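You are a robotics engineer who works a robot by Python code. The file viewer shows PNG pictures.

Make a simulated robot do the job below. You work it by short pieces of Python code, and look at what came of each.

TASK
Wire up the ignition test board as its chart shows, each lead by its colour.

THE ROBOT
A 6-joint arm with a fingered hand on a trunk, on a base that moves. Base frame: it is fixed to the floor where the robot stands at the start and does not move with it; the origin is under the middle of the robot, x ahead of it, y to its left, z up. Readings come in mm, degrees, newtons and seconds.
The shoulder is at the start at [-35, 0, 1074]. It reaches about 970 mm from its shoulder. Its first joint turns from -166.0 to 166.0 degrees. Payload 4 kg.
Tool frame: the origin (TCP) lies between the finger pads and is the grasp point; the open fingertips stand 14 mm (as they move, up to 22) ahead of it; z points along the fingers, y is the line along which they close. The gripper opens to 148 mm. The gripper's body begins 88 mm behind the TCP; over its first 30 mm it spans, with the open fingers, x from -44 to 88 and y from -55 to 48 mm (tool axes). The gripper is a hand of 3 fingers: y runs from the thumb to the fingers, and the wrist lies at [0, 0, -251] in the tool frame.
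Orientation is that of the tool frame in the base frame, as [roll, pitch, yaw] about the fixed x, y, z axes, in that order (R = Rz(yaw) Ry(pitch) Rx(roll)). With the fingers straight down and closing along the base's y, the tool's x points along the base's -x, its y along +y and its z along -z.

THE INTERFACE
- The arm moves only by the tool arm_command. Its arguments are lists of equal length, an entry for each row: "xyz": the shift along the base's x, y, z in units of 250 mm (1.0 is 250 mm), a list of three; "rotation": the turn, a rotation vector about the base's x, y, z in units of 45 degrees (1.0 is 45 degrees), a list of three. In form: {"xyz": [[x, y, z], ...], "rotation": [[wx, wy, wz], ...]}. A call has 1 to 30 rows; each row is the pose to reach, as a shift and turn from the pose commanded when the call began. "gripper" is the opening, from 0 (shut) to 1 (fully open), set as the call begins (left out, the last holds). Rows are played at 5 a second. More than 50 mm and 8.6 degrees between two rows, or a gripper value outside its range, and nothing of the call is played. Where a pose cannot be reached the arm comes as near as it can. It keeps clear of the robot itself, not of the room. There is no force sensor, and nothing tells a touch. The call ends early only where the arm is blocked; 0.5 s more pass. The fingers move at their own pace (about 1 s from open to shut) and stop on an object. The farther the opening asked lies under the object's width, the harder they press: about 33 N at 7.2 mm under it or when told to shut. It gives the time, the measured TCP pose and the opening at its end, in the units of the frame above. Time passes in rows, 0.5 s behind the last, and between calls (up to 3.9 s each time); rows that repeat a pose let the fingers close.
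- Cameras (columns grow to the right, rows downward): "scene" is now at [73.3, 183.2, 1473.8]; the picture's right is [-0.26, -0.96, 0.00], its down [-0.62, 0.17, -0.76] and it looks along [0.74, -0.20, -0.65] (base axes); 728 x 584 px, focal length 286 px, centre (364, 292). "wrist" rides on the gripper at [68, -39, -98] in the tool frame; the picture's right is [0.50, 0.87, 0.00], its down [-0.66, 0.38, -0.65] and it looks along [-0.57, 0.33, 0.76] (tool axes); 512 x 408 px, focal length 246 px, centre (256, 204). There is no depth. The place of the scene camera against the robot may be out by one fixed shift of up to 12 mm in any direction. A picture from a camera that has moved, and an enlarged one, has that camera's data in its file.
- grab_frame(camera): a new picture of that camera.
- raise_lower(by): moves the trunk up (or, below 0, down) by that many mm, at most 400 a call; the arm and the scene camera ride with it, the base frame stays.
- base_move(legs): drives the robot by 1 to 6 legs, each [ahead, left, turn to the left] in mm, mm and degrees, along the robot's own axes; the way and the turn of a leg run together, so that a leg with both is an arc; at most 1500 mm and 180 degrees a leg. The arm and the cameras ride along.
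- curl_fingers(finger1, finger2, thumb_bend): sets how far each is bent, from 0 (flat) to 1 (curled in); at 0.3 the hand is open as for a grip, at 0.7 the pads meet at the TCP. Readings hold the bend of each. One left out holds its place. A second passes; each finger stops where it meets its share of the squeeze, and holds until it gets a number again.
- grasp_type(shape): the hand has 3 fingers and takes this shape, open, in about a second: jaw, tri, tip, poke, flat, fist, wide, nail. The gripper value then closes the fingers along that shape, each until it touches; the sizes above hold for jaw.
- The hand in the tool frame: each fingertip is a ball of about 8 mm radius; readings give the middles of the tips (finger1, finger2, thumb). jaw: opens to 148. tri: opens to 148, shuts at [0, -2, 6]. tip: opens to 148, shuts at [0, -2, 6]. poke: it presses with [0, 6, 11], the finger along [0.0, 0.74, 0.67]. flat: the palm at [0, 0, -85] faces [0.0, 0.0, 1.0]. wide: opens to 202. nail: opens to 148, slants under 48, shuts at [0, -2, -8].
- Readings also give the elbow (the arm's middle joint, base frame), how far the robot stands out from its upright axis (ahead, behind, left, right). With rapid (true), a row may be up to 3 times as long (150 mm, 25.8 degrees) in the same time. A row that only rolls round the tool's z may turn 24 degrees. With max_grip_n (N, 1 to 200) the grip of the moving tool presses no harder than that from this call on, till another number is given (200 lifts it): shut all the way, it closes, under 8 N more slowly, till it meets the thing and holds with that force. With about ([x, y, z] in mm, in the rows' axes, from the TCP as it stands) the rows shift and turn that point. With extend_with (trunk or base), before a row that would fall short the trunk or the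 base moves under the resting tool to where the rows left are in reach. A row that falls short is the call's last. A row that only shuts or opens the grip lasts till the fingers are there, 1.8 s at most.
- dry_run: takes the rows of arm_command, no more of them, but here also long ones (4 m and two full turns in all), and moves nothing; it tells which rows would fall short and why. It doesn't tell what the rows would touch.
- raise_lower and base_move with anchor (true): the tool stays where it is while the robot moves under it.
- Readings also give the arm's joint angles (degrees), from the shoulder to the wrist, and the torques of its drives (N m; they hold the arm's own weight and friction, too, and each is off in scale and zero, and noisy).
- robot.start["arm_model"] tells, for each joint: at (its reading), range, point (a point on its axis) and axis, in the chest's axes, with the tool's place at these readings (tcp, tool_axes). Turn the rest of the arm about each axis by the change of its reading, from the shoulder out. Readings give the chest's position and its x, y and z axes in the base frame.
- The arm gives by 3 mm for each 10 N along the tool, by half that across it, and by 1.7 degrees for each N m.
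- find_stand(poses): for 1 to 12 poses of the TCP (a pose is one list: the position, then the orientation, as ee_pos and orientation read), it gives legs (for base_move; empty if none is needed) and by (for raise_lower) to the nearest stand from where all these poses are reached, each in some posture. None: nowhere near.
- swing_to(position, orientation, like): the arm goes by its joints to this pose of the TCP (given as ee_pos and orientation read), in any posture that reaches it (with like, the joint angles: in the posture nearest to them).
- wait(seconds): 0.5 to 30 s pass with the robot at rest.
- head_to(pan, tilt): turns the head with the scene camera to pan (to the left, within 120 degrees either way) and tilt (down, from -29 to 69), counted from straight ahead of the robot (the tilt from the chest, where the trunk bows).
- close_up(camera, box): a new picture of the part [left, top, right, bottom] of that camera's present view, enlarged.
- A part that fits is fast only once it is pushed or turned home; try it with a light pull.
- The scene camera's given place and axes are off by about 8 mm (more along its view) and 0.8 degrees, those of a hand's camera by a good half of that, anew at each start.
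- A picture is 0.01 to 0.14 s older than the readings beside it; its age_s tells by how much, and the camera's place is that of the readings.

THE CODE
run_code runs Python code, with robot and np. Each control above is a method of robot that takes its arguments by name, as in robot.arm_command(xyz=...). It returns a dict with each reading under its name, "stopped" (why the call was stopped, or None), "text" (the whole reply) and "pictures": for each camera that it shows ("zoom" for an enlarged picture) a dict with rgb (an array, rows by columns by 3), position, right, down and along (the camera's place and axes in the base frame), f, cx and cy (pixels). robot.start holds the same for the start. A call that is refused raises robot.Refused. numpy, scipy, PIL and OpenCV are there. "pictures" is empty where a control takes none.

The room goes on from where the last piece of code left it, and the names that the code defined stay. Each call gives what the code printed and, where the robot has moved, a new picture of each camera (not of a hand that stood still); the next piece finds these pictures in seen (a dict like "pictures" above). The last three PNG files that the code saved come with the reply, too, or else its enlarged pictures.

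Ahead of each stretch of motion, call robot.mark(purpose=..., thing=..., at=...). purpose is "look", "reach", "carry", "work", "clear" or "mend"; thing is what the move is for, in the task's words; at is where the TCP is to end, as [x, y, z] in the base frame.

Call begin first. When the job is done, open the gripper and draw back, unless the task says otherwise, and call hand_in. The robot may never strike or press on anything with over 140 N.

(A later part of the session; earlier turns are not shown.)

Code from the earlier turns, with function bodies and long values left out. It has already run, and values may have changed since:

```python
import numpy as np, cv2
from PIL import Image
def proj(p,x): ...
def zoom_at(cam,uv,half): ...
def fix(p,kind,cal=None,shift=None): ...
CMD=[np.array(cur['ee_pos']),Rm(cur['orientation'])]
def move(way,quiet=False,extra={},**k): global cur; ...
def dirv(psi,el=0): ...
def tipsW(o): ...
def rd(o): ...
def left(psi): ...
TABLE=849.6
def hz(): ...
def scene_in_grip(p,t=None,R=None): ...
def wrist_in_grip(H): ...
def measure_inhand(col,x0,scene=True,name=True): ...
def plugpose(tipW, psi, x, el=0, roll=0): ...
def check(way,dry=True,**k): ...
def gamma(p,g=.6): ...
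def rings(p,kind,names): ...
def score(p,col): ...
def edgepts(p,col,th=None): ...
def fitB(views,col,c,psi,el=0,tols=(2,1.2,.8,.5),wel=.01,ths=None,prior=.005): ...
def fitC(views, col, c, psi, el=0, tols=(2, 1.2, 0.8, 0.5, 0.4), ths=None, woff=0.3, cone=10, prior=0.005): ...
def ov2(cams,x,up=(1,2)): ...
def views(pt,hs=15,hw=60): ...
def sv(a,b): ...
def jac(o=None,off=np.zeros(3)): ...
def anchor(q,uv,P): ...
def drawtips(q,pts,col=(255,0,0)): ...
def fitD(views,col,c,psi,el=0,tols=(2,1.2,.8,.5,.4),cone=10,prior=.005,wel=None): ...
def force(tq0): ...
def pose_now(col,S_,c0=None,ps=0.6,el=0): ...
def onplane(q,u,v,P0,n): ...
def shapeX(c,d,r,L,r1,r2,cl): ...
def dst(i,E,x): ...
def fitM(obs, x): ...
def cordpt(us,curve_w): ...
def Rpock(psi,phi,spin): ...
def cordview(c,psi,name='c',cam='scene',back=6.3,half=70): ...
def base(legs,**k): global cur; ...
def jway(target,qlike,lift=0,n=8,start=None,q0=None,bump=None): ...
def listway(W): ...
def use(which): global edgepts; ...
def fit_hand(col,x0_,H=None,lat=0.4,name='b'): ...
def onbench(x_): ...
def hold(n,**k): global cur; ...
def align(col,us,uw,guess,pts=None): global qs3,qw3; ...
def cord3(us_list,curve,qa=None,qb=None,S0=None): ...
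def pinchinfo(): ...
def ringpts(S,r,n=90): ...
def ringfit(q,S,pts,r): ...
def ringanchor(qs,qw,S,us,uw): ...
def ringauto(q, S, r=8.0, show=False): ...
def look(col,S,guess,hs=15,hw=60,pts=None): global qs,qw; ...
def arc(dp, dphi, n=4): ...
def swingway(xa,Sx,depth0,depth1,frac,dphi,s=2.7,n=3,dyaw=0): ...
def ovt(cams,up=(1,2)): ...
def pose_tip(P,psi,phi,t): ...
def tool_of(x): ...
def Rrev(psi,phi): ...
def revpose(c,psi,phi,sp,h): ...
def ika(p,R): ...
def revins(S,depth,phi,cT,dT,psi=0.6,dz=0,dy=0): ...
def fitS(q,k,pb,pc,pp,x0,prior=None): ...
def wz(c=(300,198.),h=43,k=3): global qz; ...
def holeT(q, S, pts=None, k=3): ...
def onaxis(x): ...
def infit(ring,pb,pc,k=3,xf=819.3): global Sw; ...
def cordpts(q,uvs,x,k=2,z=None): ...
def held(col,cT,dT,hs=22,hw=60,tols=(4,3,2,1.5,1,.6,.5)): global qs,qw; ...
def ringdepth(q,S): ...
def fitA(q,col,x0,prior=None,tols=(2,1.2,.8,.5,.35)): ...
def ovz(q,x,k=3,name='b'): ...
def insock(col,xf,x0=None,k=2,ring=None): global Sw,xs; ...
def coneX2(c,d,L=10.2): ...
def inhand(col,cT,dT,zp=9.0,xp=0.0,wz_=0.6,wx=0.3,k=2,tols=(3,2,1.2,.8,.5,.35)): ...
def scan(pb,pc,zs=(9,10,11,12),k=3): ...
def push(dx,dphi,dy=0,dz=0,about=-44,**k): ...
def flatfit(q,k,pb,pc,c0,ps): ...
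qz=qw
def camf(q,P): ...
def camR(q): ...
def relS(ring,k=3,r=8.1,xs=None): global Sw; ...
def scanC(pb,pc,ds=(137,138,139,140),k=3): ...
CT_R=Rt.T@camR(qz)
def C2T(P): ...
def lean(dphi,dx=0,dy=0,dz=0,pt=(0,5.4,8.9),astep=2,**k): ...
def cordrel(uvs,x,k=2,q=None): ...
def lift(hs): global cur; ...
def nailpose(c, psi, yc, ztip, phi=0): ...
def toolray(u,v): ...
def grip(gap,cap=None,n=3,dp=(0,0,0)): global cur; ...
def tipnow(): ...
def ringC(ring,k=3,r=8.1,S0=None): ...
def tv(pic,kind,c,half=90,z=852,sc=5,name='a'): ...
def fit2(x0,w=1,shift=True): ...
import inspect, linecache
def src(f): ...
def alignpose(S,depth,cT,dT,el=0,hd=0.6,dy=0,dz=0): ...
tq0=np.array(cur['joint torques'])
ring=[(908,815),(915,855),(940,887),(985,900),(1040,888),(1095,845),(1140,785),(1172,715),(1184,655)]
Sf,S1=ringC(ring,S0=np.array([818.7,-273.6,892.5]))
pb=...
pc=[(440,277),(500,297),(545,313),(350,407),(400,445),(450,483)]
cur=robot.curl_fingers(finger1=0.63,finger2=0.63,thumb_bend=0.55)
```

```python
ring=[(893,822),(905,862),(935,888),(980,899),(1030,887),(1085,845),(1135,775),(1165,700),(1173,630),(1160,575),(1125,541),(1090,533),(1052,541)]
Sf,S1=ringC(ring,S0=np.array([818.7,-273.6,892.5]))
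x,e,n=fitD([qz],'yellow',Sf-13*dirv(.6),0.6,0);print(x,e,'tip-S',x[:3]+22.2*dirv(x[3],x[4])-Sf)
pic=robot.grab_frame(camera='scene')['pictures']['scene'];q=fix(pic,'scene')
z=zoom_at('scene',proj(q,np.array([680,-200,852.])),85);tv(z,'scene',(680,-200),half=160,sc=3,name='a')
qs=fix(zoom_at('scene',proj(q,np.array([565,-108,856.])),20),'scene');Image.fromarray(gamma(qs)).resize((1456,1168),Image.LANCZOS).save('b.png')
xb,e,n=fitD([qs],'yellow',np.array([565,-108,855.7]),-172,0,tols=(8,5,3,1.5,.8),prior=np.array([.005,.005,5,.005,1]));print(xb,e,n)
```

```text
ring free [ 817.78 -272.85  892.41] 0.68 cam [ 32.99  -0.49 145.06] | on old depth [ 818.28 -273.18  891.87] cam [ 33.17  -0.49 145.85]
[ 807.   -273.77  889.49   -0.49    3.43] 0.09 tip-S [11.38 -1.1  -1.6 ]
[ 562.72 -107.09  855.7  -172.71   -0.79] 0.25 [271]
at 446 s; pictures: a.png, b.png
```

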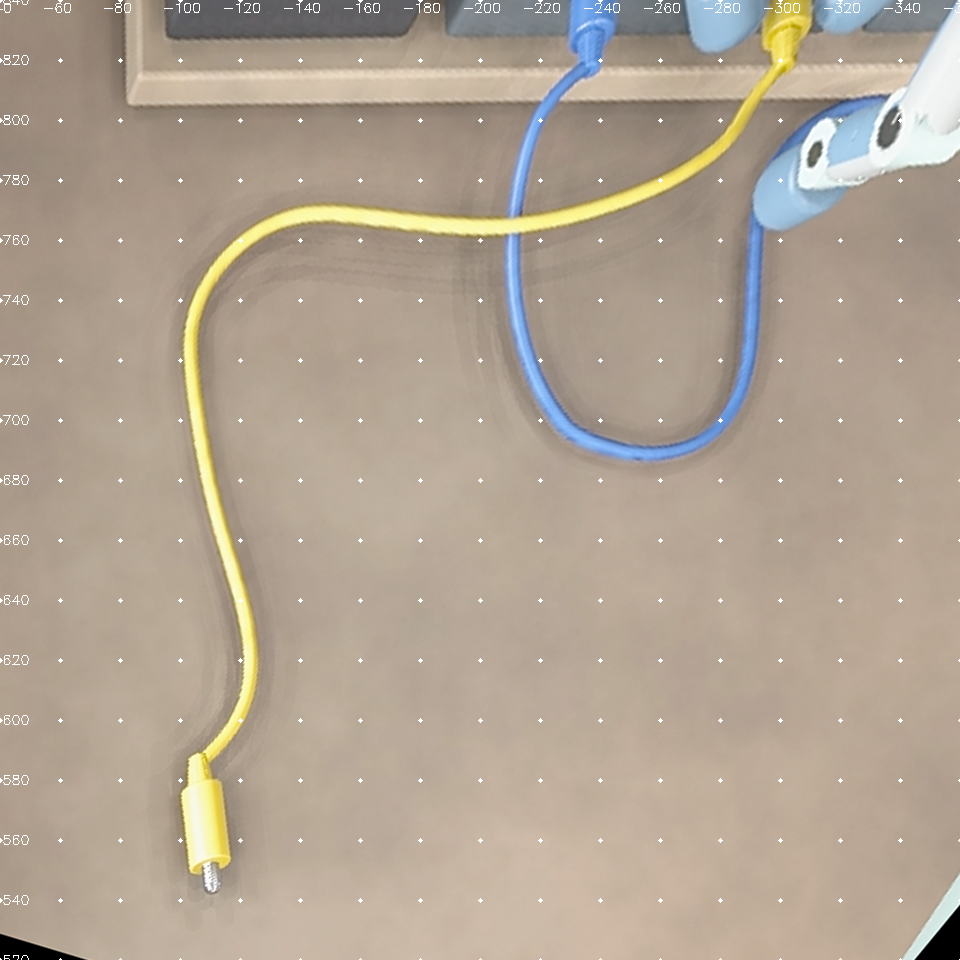

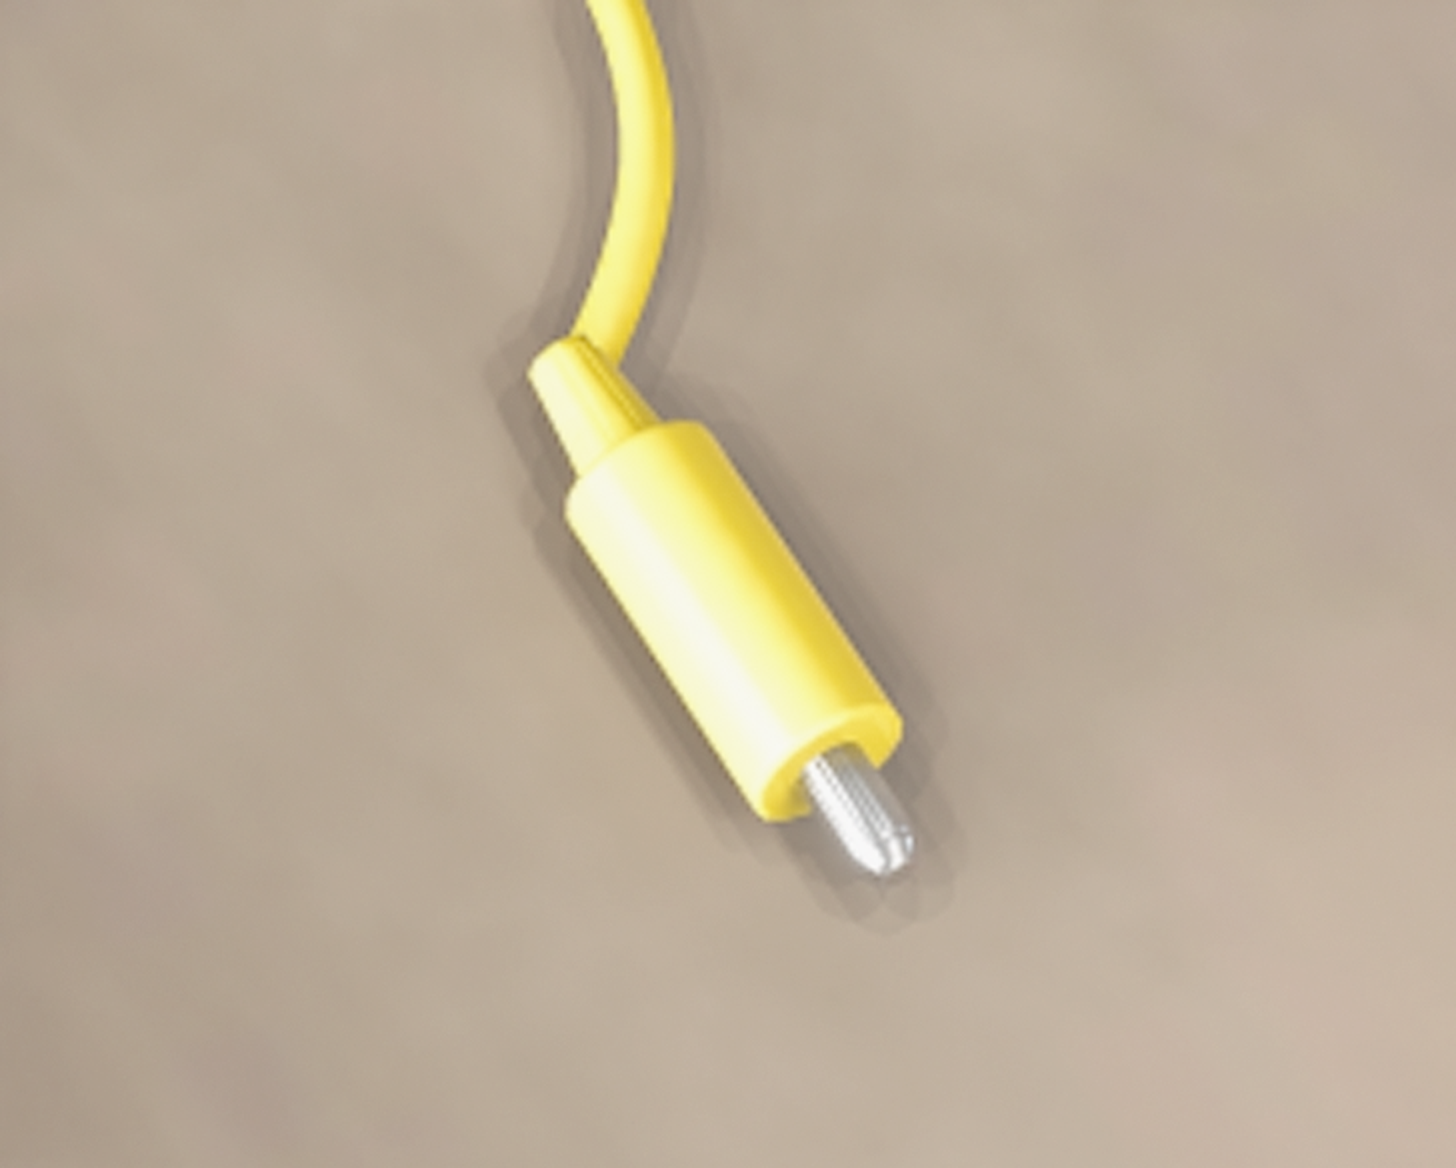

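```python
keys=sorted([k for k in linecache.cache if k.startswith('code')],key=lambda k:int(k[4:]))
print(keys[0],keys[-1])
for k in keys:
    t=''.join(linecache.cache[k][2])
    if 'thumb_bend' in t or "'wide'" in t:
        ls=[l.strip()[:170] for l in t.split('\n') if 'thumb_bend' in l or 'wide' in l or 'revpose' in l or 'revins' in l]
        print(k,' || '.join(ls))
```

```text
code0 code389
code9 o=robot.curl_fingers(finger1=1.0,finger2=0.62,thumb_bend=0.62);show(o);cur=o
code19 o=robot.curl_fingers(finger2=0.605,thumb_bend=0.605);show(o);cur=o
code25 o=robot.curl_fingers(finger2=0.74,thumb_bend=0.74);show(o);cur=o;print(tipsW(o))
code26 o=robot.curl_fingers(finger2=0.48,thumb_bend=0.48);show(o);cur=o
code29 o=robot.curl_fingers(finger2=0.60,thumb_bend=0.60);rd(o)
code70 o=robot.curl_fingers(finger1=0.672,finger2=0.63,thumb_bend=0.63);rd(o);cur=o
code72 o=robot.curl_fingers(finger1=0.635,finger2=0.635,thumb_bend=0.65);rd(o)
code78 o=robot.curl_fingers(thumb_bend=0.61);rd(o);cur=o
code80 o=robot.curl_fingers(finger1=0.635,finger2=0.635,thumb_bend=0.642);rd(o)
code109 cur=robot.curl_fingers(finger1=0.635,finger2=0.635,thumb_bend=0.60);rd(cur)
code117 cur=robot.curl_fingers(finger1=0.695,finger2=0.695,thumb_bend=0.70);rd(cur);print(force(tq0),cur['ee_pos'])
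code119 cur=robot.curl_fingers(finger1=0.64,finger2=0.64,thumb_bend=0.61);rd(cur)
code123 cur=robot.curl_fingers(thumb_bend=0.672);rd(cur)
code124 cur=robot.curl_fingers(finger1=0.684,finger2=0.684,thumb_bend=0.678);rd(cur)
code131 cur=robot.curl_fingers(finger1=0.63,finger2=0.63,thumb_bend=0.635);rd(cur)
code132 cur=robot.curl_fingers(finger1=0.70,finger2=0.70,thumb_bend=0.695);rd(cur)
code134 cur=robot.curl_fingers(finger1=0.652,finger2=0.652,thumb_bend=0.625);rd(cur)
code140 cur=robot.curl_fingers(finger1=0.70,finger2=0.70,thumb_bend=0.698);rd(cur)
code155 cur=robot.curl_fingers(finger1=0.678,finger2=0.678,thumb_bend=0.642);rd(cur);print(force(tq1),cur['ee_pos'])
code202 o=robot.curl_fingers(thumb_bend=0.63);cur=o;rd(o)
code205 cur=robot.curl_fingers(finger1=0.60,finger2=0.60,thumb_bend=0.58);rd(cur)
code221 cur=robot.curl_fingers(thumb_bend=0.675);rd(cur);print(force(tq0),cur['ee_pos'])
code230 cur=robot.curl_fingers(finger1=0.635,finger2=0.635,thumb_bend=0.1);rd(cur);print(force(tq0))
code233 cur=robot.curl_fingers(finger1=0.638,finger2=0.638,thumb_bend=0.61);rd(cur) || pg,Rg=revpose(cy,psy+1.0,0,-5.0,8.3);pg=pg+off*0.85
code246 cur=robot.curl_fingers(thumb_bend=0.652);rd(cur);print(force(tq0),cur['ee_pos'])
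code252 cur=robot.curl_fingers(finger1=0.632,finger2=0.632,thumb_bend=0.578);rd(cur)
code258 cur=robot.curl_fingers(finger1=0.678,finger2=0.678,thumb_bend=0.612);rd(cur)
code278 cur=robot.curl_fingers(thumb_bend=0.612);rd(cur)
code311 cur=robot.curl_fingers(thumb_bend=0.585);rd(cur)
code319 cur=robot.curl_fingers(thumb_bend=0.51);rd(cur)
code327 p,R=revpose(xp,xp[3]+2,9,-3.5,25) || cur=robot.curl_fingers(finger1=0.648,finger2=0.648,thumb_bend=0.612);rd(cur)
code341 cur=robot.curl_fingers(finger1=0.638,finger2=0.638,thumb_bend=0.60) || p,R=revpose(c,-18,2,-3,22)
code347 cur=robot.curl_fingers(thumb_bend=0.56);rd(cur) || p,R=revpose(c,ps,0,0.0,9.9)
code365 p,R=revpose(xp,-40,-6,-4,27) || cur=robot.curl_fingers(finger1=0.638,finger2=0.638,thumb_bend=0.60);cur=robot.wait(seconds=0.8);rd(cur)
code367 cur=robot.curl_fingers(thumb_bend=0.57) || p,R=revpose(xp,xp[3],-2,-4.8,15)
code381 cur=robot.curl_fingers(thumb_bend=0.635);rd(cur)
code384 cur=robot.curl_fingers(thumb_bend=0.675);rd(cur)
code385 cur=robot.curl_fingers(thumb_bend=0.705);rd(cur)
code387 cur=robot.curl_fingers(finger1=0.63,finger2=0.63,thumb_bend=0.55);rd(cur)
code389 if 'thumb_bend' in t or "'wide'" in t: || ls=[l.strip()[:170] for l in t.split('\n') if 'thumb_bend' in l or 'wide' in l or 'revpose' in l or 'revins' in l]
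at 446 s; pictures: none, as the robot has not moved
```

```python
yB=xb.copy()
pg,Rg=revpose(yB,yB[3],8,-5.0,9.5)
w=[(CMD[0]+[-4,0,14],CMD[1]),(CMD[0]+[-20,5,50],Rrev(-4,6)),(np.array([710,-225,965.]),Rrev(-60,3)),(np.array([630,-160,950.]),Rrev(-120,4)),(pg+[0,0,42],Rg)]
qs_=check(w,step=30,astep=8)
print(pg)
```

```text
24 rows; first 21 : every row is in reach
q min [  8.  15.  66.  -3.  48. -30.   0.] max [ 23.  42. 114.   7.  60. 165.   0.] end [  8.  16. 114.  -1.  48. 165.   0.] maxstep 9.224604413831571
[ 576.07 -105.38  863.97]
at 446 s; pictures: scene, wrist
```

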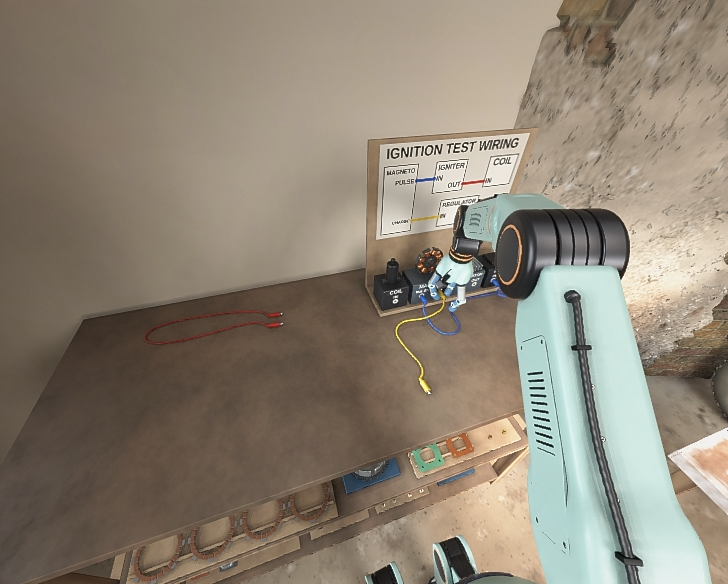

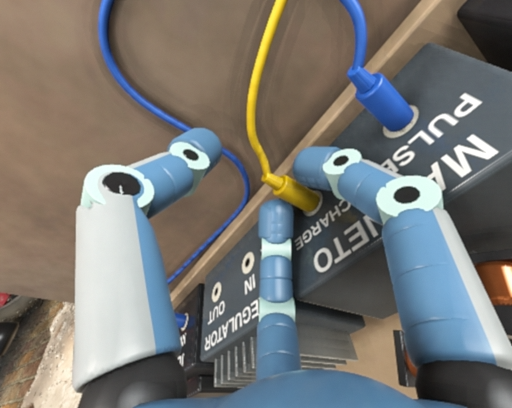

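```python
o=move(w[:2],step=16,astep=6)
robot.mark(purpose='reach',thing='yellow lead, second plug',at=[float(a) for a in pg])
o=move(w[2:],step=35,astep=8)
cur=robot.curl_fingers(finger1=0.636,finger2=0.636,thumb_bend=0.1);rd(cur);print(tipsW(cur)-[0,0,TABLE])
```

```text
t 447.7 pos [769.3, -271.2, 949.5] err [-0.94 -1.24  0.64] aerr [-0.22 -0.29  0.  ] 
 q [22.7, 35.9, 0.0, 70.7, 6.4, 58.6, -21.1] tips [[18.3, 10.1, 6.4], [-17.1, 11.1, 6.2], [0.3, -35.9, 5.8]] [0.63, 0.63, 0.55] base [200.5, -43.6, 0.4] chest [136.6, -41.3, 1078.7]
t 452.8 pos [575.1, -105.6, 906.5] err [-0.97 -0.22  0.53] aerr [-0.1  -0.01  0.01] 
 q [8.1, 16.1, 0.0, 114.4, -1.2, 47.6, 165.7] tips [[18.3, 10.1, 6.4], [-17.1, 11.1, 6.2], [0.3, -35.9, 5.8]] [0.63, 0.63, 0.55] base [200.5, -43.6, 0.4] chest [136.7, -41.3, 1078.7]
454.0 [0.63, 0.63, 0.35] [[18.3, 10.1, 6.4], [-17.1, 11.1, 6.2], [-0.1, -86.7, 2.0]]
[[ 566.87 -125.47   52.19]
 [ 561.36  -90.48   52.4 ]
 [ 660.21  -94.82   43.35]]
at 454 s; pictures: scene, wrist
```

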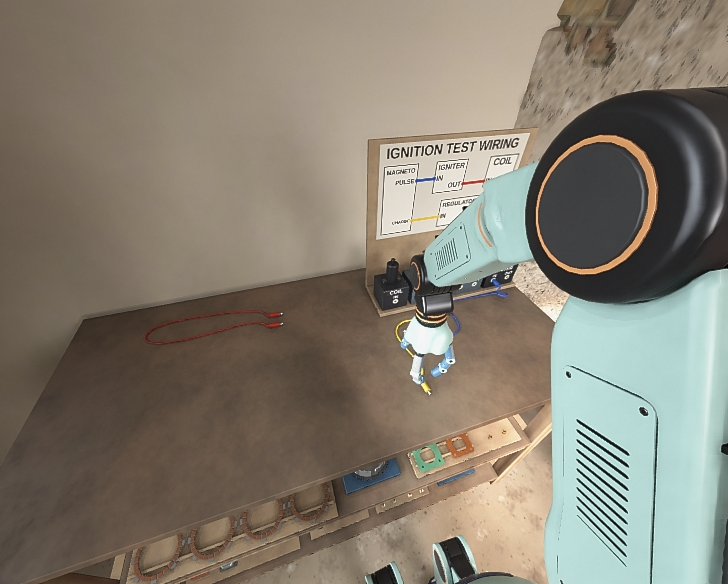

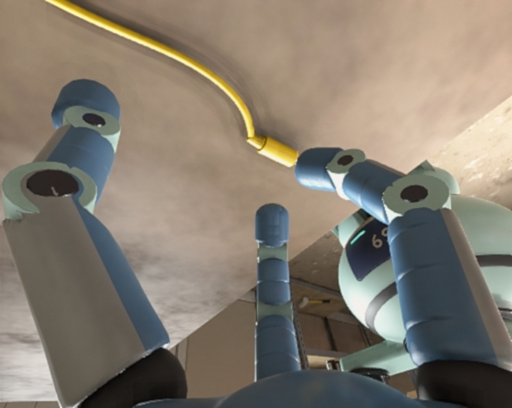

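```python
qs,qw=views(yB[:3],22,60)
x,e,n=fitD([qw],'yellow',yB[:3],yB[3],0,tols=(4,3,2,1,.6,.4),prior=np.array([.005,.005,.005,.005,.005]));print(x,e,n);tool_of(x)
o=move([(CMD[0]+[0,0,-14],CMD[1])],step=4)
rd(cur);print(tipsW(cur)-[0,0,TABLE])
qs,qw=views(yB[:3],22,60);sv(qs,qw)
x,e,n=fitD([qw],'yellow',yB[:3],yB[3],0,tols=(4,3,2,1,.6,.4));print(x,e,n);tool_of(x)
```

```text
[ 561.14 -107.32  854.36 -166.39   17.41] 0.14 [288]
plug in tool [-0.6   6.98 53.79] [ 0.1   0.98 -0.17] tip above bench 11.60677969336632
t 455.3 pos [575.1, -106.0, 891.3] err [-0.97 -0.62 -0.67] aerr [-0.09 -0.11  0.11] 
 q [8.1, 17.7, 0.0, 114.7, -1.2, 45.7, 165.7] tips [[18.3, 10.1, 6.4], [-17.1, 11.1, 6.2], [-0.3, -109.5, -10.4]] [0.63, 0.63, 0.13] base [200.5, -43.6, 0.4] chest [136.7, -41.3, 1078.7]
455.3 [0.63, 0.63, 0.13] [[18.3, 10.1, 6.4], [-17.1, 11.1, 6.2], [-0.3, -109.5, -10.4]]
[[ 566.66 -125.56   36.78]
 [ 561.15  -90.58   37.05]
 [ 684.04  -91.56   36.95]]
[ 543.63  -95.36  820.95 -165.78   11.67] 0.19 [334]
plug in tool [-14.72  19.89  73.76] [ 0.12  0.99 -0.07] tip above bench -24.021007379811294
at 455 s; pictures: scene, wrist, a.png, b.png
```

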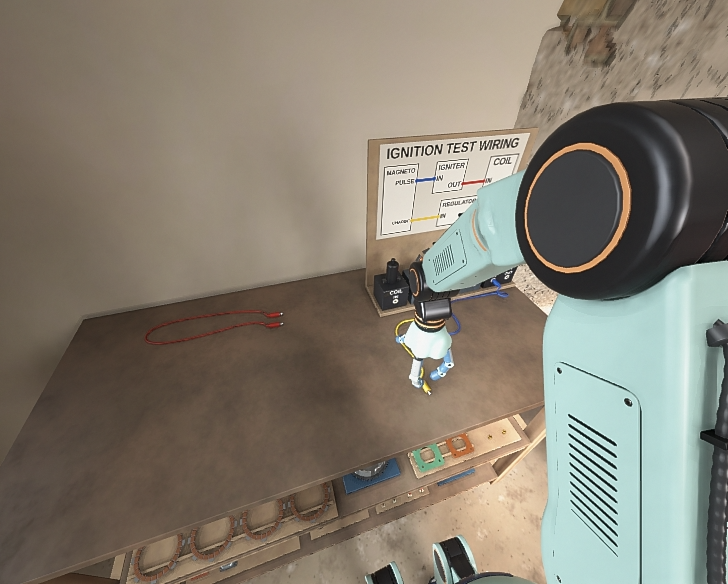

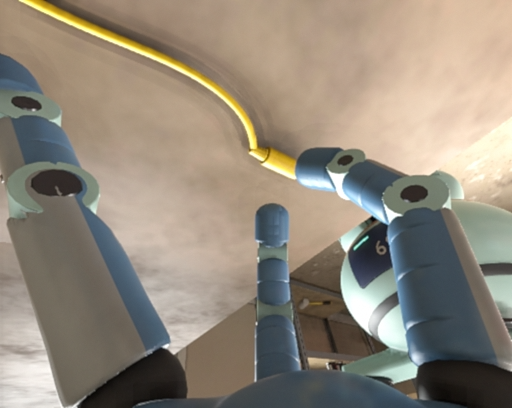

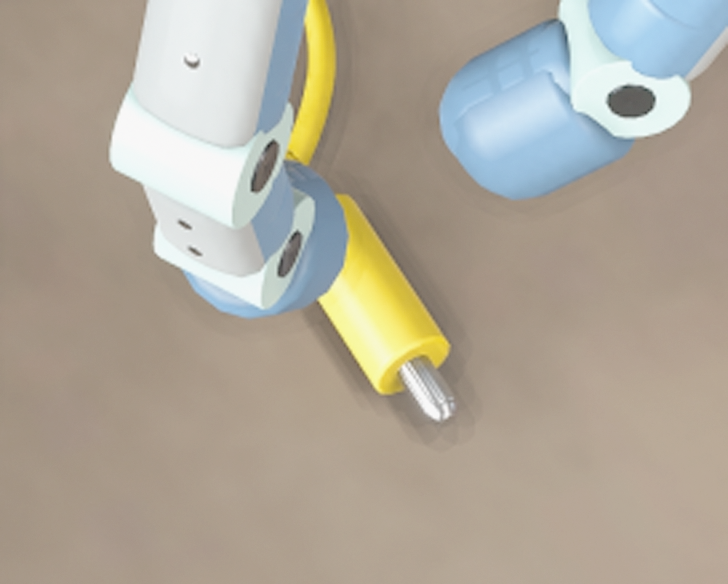

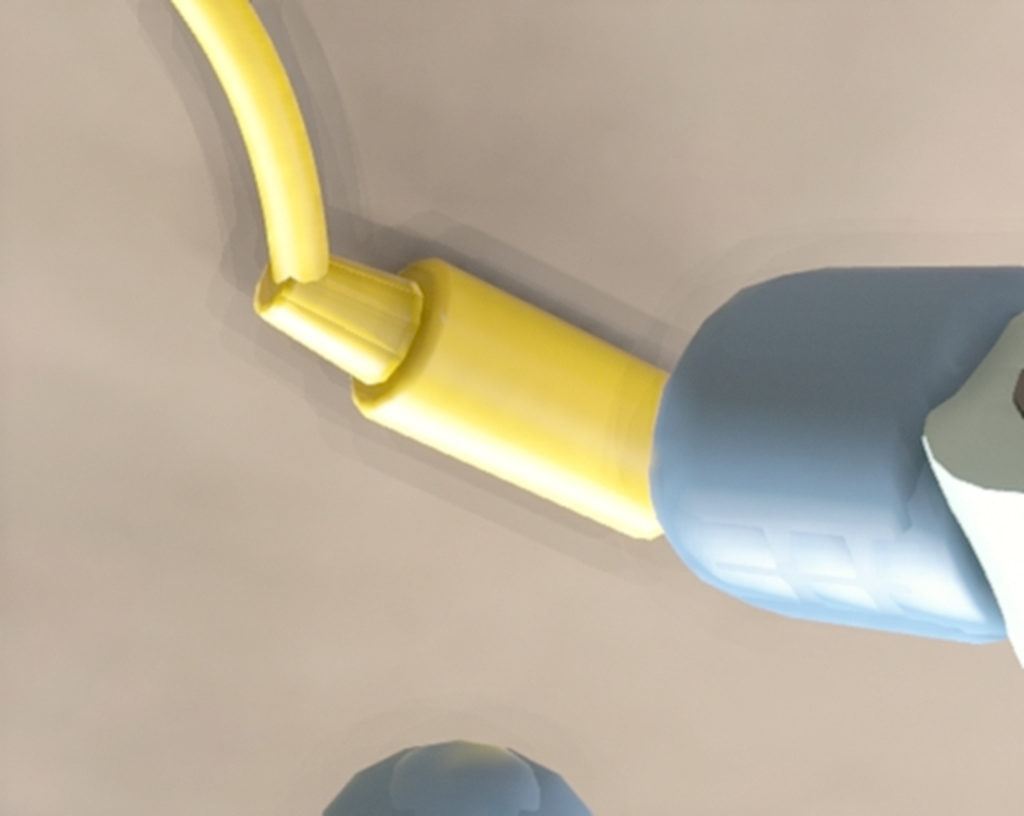

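```python
pb=[(440,260),(520,298),(600,338),(660,368),(402,273),(420,262),(352,385),(356,405),(372,419),(450,454),(550,497),(640,537),(658,536)]
pc=[(335,256),(390,273),(268,268),(255,300),(260,316),(310,348),(350,373)]
xw=flatfit(qw,2,pb,pc,yB,yB[3])
x,fu=fitS(qw,2,pb,pc,[],xw);print('free',x,np.sqrt((fu**2).mean()))
xs,fu=fitS(qs,1,[(345,197),(400,268),(448,338),(450,355),(385,393),(378,387),(350,344),(322,300)],[],[],yB,prior=lambda x:[(x[2]-855.7)*1.5,(x[4]+1)*.3]);print('scene',xs)
print(tipsW(cur), cur['ee_pos'],CMD[0])
```

```text
[ 561.67 -108.75  856.06 -173.63   -0.58] 0.14
plug in tool [ 0.93  8.7  36.79] [-0.02  0.99  0.15] tip above bench 6.226801160864511
free [ 563.22 -109.96  858.86 -174.56   -2.61] 0.0768684477730035
scene [ 562.11 -107.48  855.7  -172.61   -0.98]
[[ 566.66 -125.56  886.38]
 [ 561.15  -90.58  886.65]
 [ 684.04  -91.56  886.55]] [575.1, -106.0, 891.3] [ 576.07 -105.38  891.97]
at 455 s; pictures: none, as the robot has not moved
```

```python
yB=xw.copy();tq0=np.array(cur['joint torques'])
off=np.array([0.9,0.5,0.0])
pg2,Rg2=revpose(yB,-173.2,7.6,-4.8,9.2);pg2=pg2+off+Rg2[:,0]*(-0.5);print(pg2,pg2-CMD[0])
o=move([(pg2+[0,0,8],Rg2),(pg2,Rg2)],step=6,astep=3)
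print(tipsW(cur)-[0,0,TABLE],'F',force(tq0))
wz((288,190),54,3)
```

```text
[ 575.64 -106.18  863.73] [ -0.43  -0.8  -28.24]
t 456.9 pos [575.8, -106.8, 865.3] err [ 0.16 -0.62  1.57] aerr [-0.25  0.37  0.1 ] 
 q [8.1, 20.8, 0.0, 115.5, -1.2, 41.8, 166.2] tips [[18.3, 10.1, 6.4], [-17.1, 11.1, 6.2], [-0.3, -109.5, -10.4]] [0.63, 0.63, 0.13] base [200.5, -43.6, 0.4] chest [136.6, -41.3, 1078.7]
[[ 567.19 -126.29   10.83]
 [ 561.98  -91.26   11.05]
 [ 684.85  -93.32   10.76]] F [-0.2  0.2  0.8]
at 457 s; pictures: scene, wrist, b.png
```

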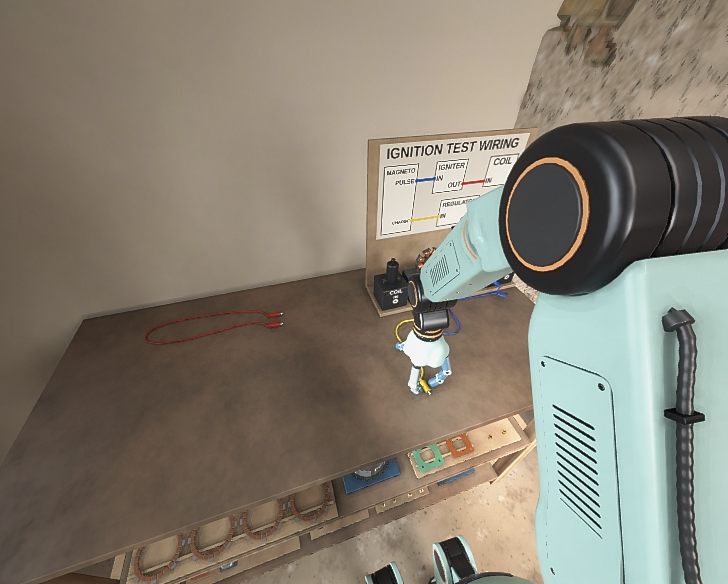

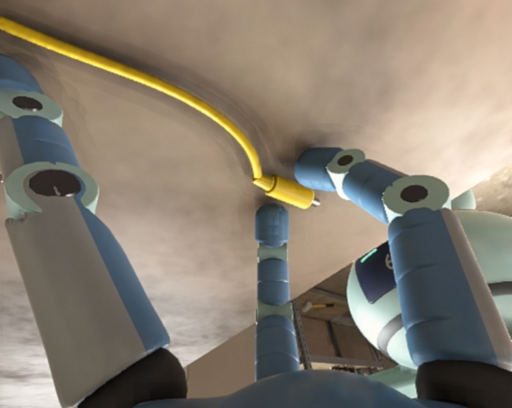

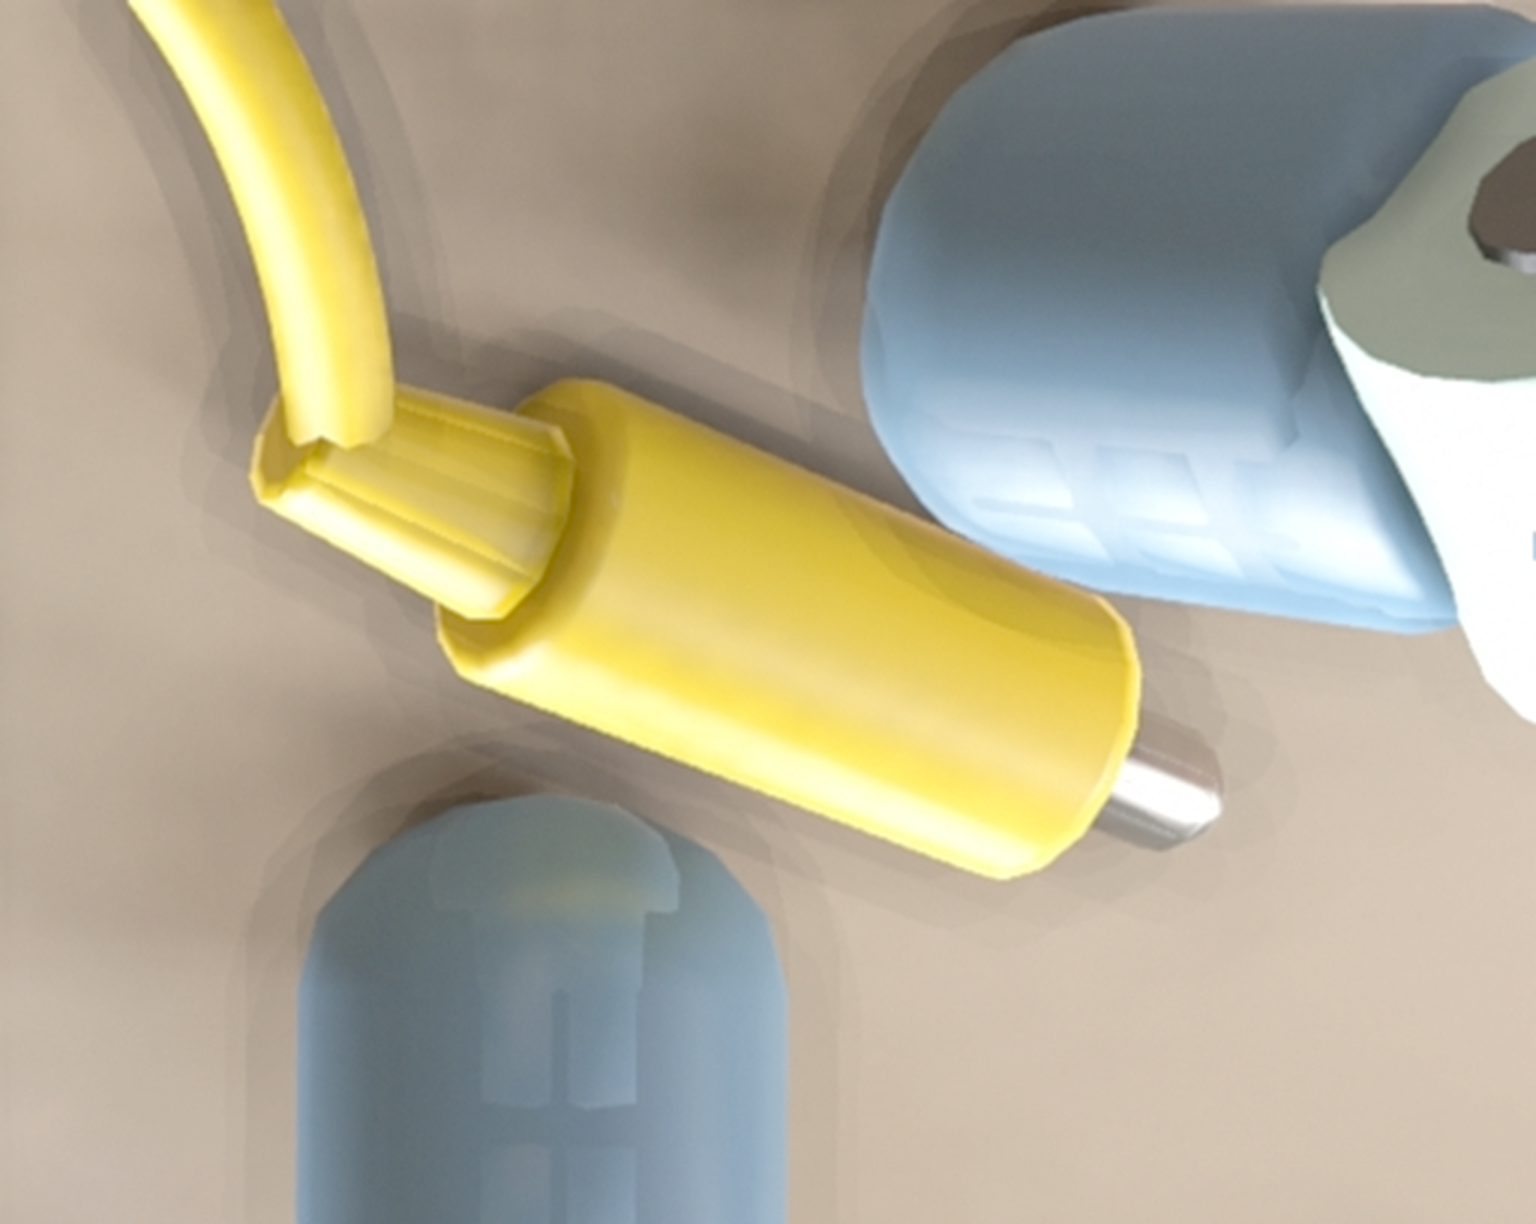

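```python
pb=[(520,408),(555,382),(595,379),(700,421),(820,475),(940,528),(1060,580),(1105,598),(1130,628),(1140,680),(1130,750),(1085,833),(1040,872),(1003,880),(900,843),(750,788),(600,733),(470,683),(440,640),(436,605)]
pc=[(400,383),(460,397),(510,410),(275,403),(252,450),(255,490),(270,508),(350,553),(425,595)]
x0=yB.copy()
res=scanC(pb,pc,ds=(135,136,137,138))
for r_ in res:
    dC=camR(qz).T@dirv(r_[3],r_[4]);dT_=CT_R@dC;print(r_[:3],'yaw',np.degrees(np.arctan2(dT_[0],dT_[1])).round(1),'pitch down',np.degrees(np.arcsin(dT_[2])).round(1))
```

```text
None [-175.02   -2.3 ] 0.073 cam [ 18.56  -6.7  135.09] tool [2.85 9.51 7.31] cone end [  3.65 -13.3    3.16] tip-S [-275.23  162.15  -34.57]
135 [-175.09   -2.4 ] 0.072 cam [ 18.55  -6.7  135.  ] tool [2.89 9.48 7.23] cone end [  3.72 -13.33   3.04] tip-S [-275.18  162.14  -34.54]
136 [-174.39   -1.29] 0.078 cam [ 18.67  -6.76 135.97] tool [2.45 9.88 8.01] cone end [  2.99 -13.01   4.26] tip-S [-275.72  162.24  -34.83]
137 [-173.66   -0.13] 0.095 cam [ 18.79  -6.81 136.94] tool [ 2.   10.27  8.78] cone end [  2.25 -12.69   5.49] tip-S [-276.25  162.34  -35.09]
138 [-172.81    1.25] 0.116 cam [ 18.91  -6.87 137.92] tool [ 1.55 10.67  9.56] cone end [  1.45 -12.36   6.83] tip-S [-276.76  162.4   -35.28]
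[ 565.63 -109.07  859.01] yaw -2.0 pitch down 10.3
[ 565.68 -109.1   859.07] yaw -2.1 pitch down 10.4
[ 565.12 -108.73  858.36] yaw -1.4 pitch down 9.3
[ 564.57 -108.35  857.65] yaw -0.6 pitch down 8.1
[ 564.02 -107.96  856.93] yaw 0.2 pitch down 6.8
at 457 s; pictures: none, as the robot has not moved
```

```python
p=CMD[0]-2.0*dirv(-173.2)+0.7*left(-173.2)+[0,0,0.2]
o=move([(p,CMD[1])],step=3);print('F',force(tq0))
cur=robot.curl_fingers(finger1=0.683,finger2=0.683);rd(cur);print('F',force(tq0),cur['ee_pos'])
wz((288,190),54,3)
```

```text
t 457.4 pos [576.5, -107.7, 863.8] err [-1.21 -1.06 -0.13] aerr [-0.25  0.37  0.1 ] 
 q [8.2, 21.1, 0.0, 115.0, -1.2, 42.0, 166.1] tips [[18.3, 10.1, 6.4], [-17.8, 10.1, 4.4], [-0.3, -109.5, -10.4]] [0.63, 0.63, 0.13] base [200.5, -43.6, 0.4] chest [136.7, -41.3, 1078.7]
F [-0.2 -0.3  0.3]
458.6 [0.68, 0.68, 0.13] [[11.0, 5.8, 6.3], [-11.1, 5.9, 5.3], [-0.3, -109.5, -10.4]]
F [-0.1 -1.  -0.1] [578.2, -106.7, 864.9]
at 459 s; pictures: scene, wrist, b.png
```

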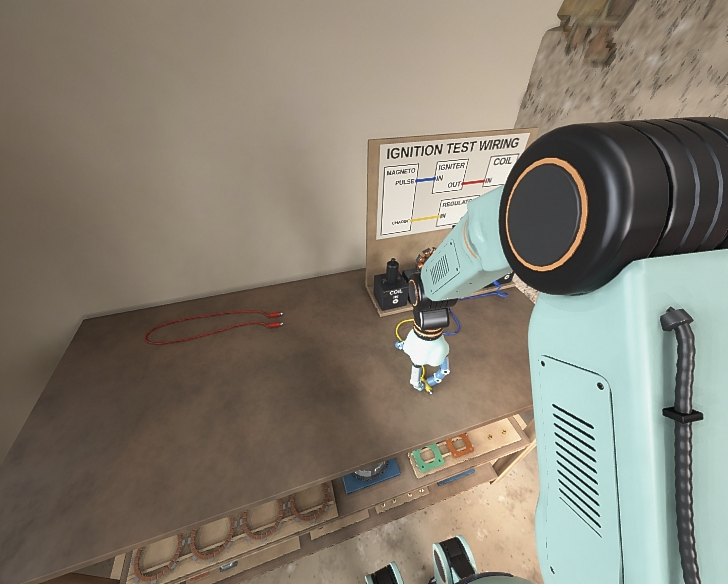

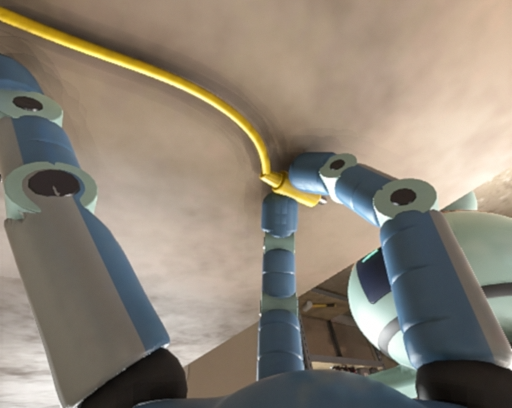

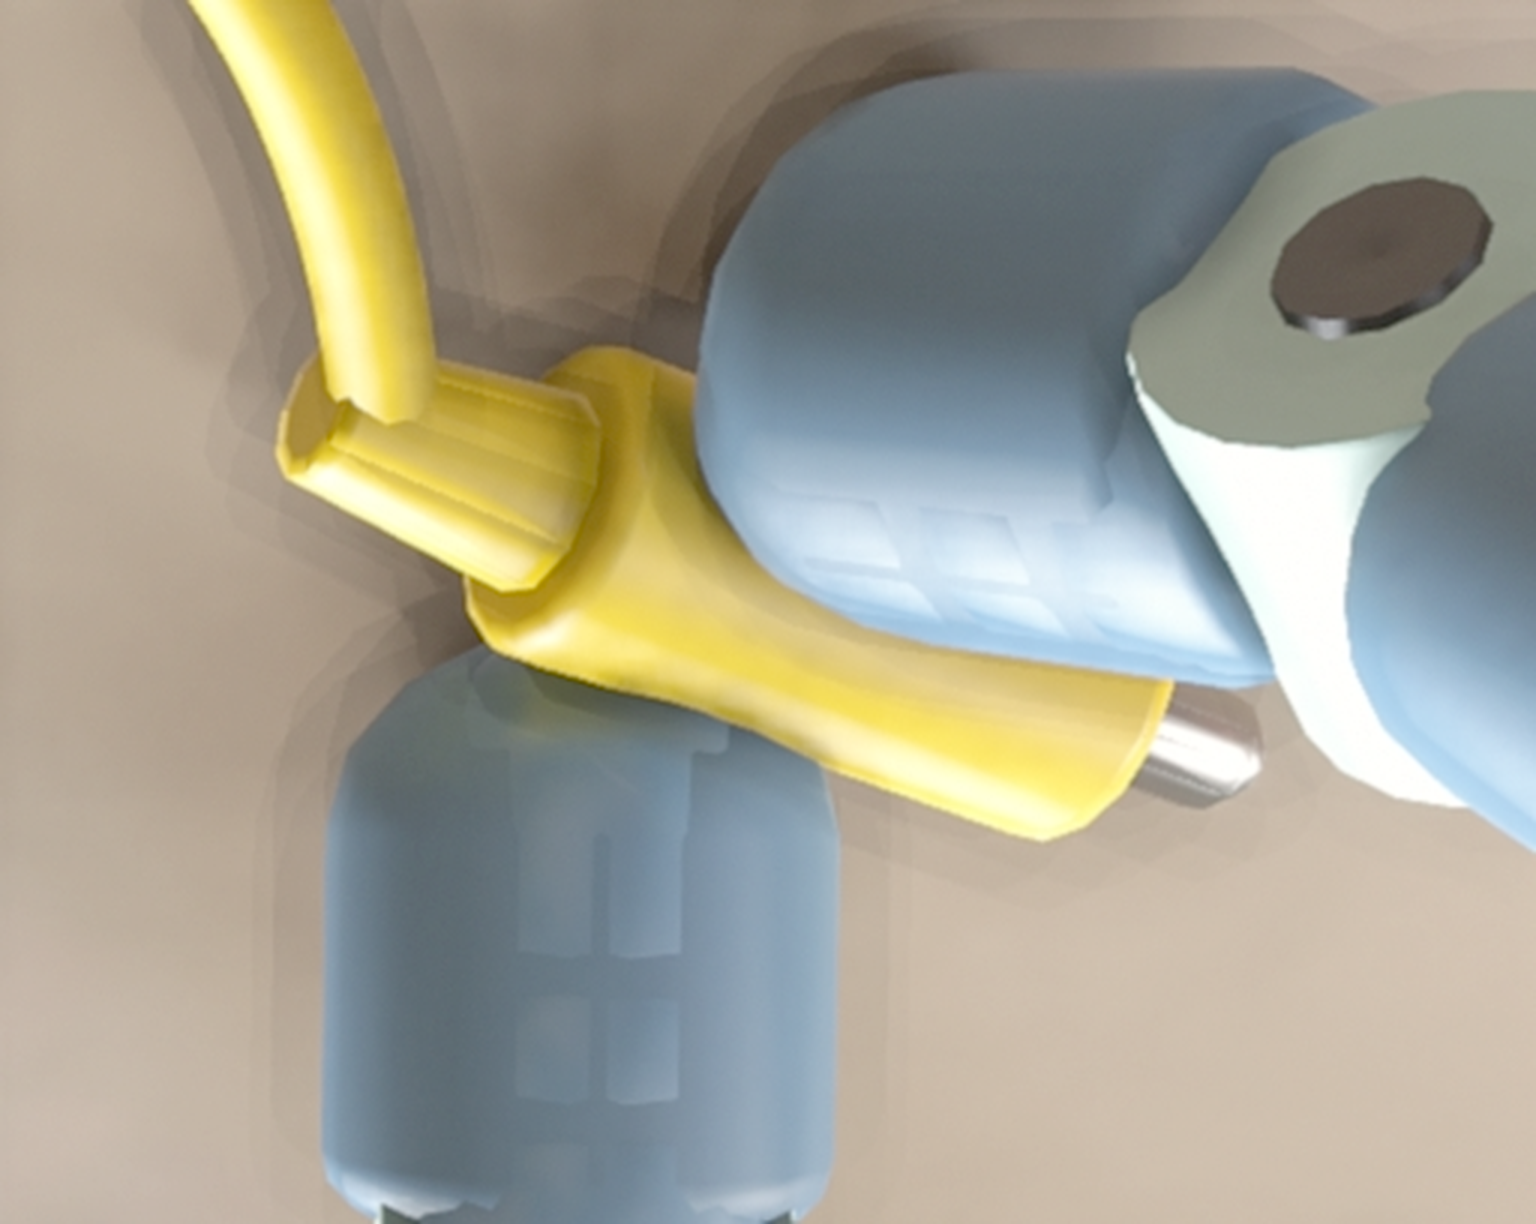

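```python
robot.mark(purpose='carry',thing='yellow lead, second plug to REGULATOR IN',at=[777.,-347.,900.])
lift((1.5,3,5,8,14,22,32))
wz((288,190),54,3)
```

```text
460.6 [0.64, 0.69, 0.13] [[14.9, 10.1, 6.6], [-7.2, 8.6, 4.4], [-0.3, -109.5, -10.4]]
[578.3, -106.8, 896.8] F [0.2 0.  0. ]
[[ 569.3  -122.9    41.96]
 [ 568.38 -100.75   44.02]
 [ 687.35  -93.09   42.84]]
at 461 s; pictures: scene, wrist, b.png
```

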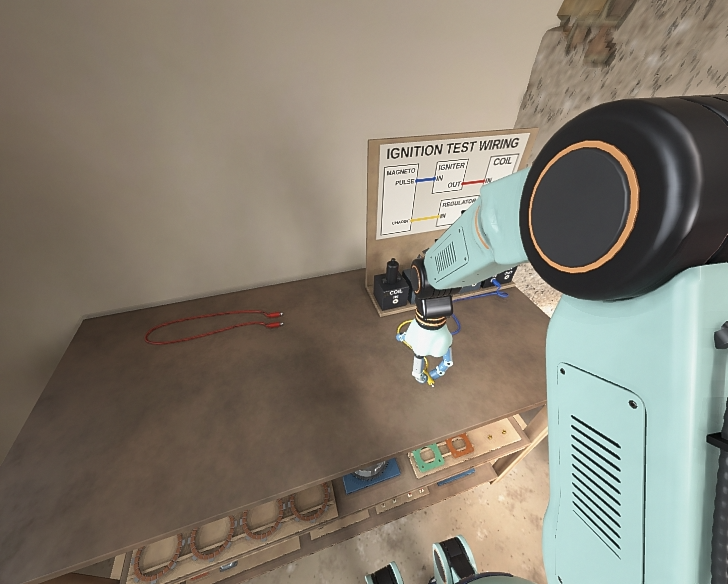

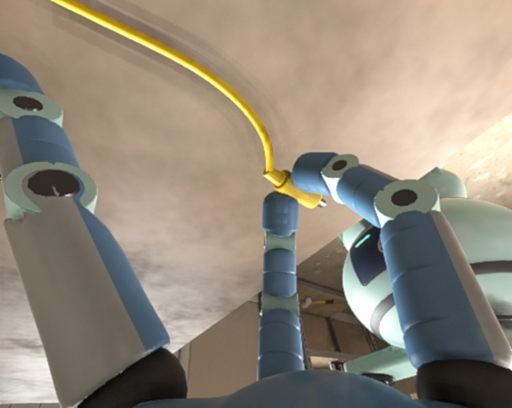

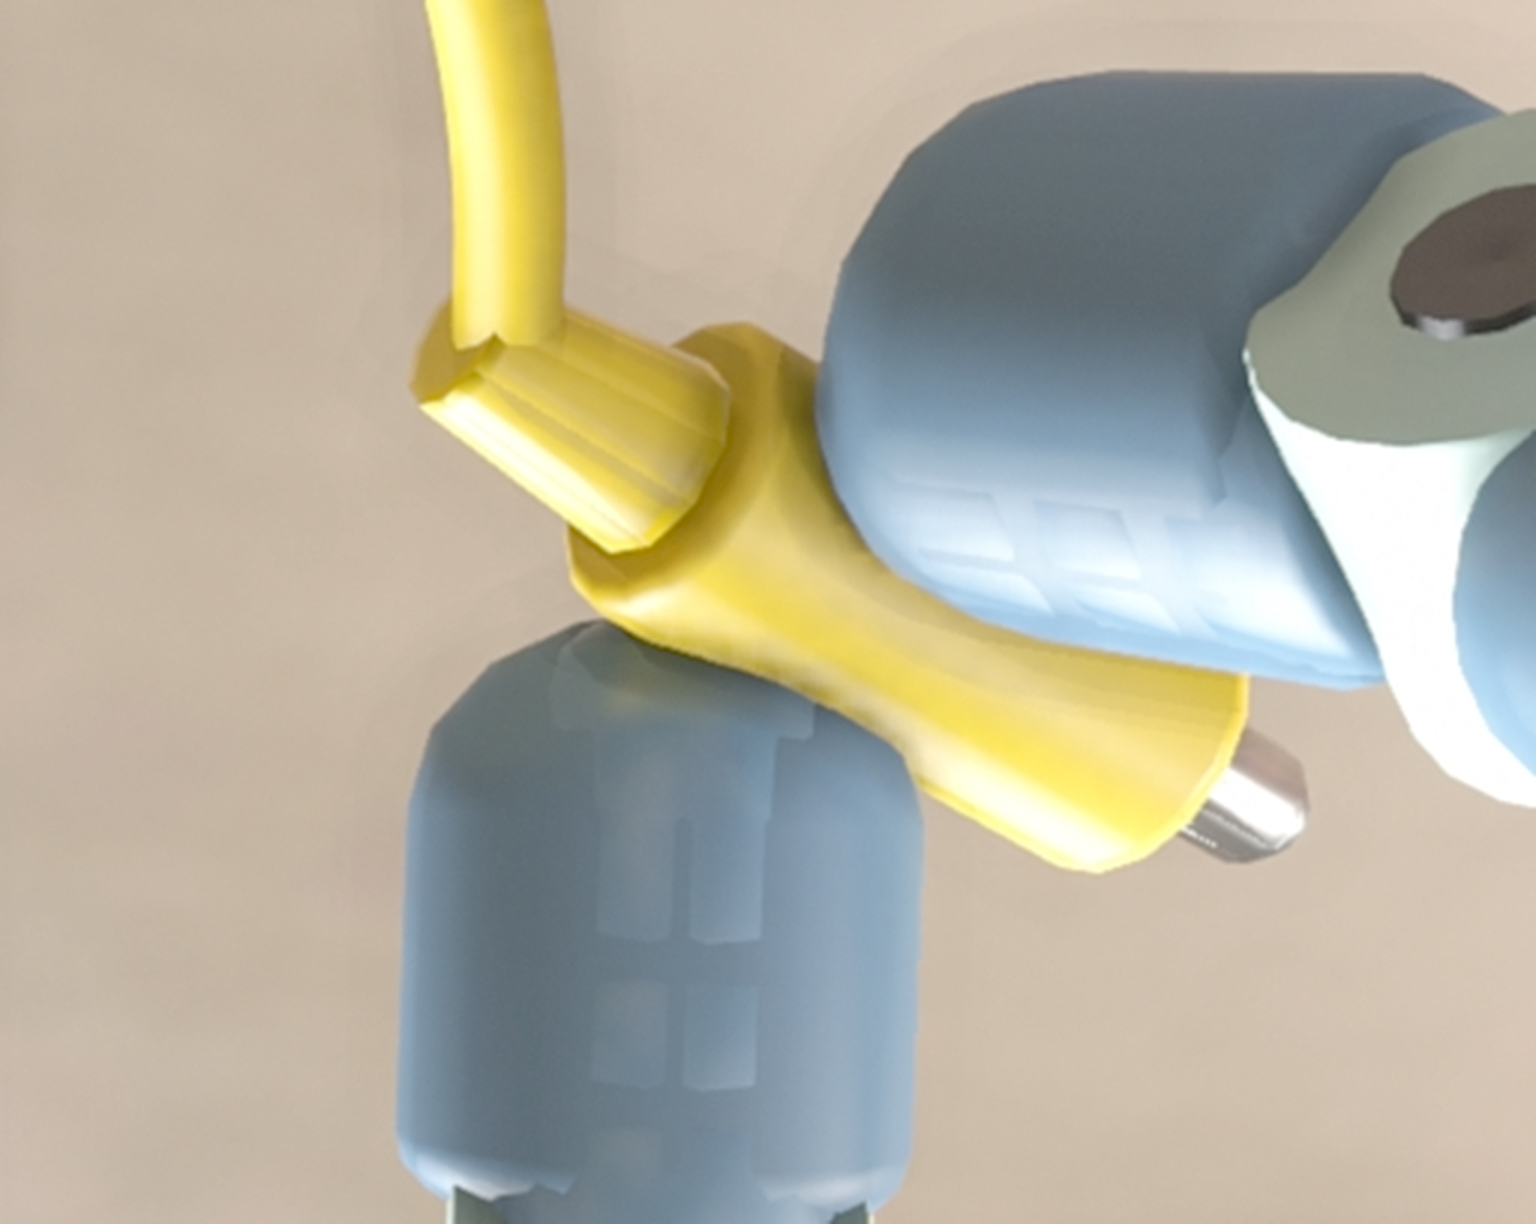

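```python
pb=[(675,345),(705,326),(750,322),(815,358),(568,530),(572,578),(600,612),(640,637),(760,680+15),(920,785),(1000,830),(1062,866),(1100,872),(1140,862),(1180,828),(1225,765),(1245,715),(1249,680)]
pb=[p_ for p_ in pb if p_[0]!=760]
pc=[(570,303),(620,324),(668,345),(445,303),(415,350),(409,390),(422,408),(490,460),(562,515)]
x0=np.r_[qz['position']+camR(qz)@np.array([23,-7,138.]),-178,0]
res=scanC(pb,pc,ds=(135,136,137,138))
for r_ in res:
    dC=camR(qz).T@dirv(r_[3],r_[4]);dT_=CT_R@dC;print(r_[:3],'yaw',np.degrees(np.arctan2(dT_[0],dT_[1])).round(1),'pitch down',np.degrees(np.arcsin(dT_[2])).round(1))
```

```text
None [-180.16    0.2 ] 0.078 cam [ 23.35  -7.96 136.  ] tool [ 5.59 13.45  8.83] cone end [ 8.52 -9.37  5.83] tip-S [-277.62  160.11   -3.65]
135 [-180.64   -0.85] 0.082 cam [ 23.2   -7.91 135.02] tool [ 6.03 13.02  8.06] cone end [ 9.15 -9.72  4.63] tip-S [-277.04  159.93   -3.35]
136 [-180.16    0.2 ] 0.076 cam [ 23.35  -7.96 136.  ] tool [ 5.59 13.45  8.84] cone end [ 8.52 -9.37  5.83] tip-S [-277.62  160.11   -3.65]
137 [-179.66    1.3 ] 0.082 cam [ 23.5   -8.01 136.98] tool [ 5.16 13.88  9.61] cone end [ 7.88 -9.02  7.04] tip-S [-278.19  160.29   -3.94]
138 [-179.11    2.49] 0.096 cam [ 23.65  -8.07 137.96] tool [ 4.72 14.31 10.39] cone end [ 7.22 -8.66  8.3 ] tip-S [-278.76  160.45   -4.19]
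[ 563.34 -113.09  888.96] yaw -7.3 pitch down 7.5
[ 563.92 -113.46  889.67] yaw -7.8 pitch down 8.5
[ 563.34 -113.09  888.96] yaw -7.3 pitch down 7.5
[ 562.76 -112.72  888.25] yaw -6.8 pitch down 6.4
[ 562.18 -112.34  887.53] yaw -6.2 pitch down 5.2
at 461 s; pictures: none, as the robot has not moved
```

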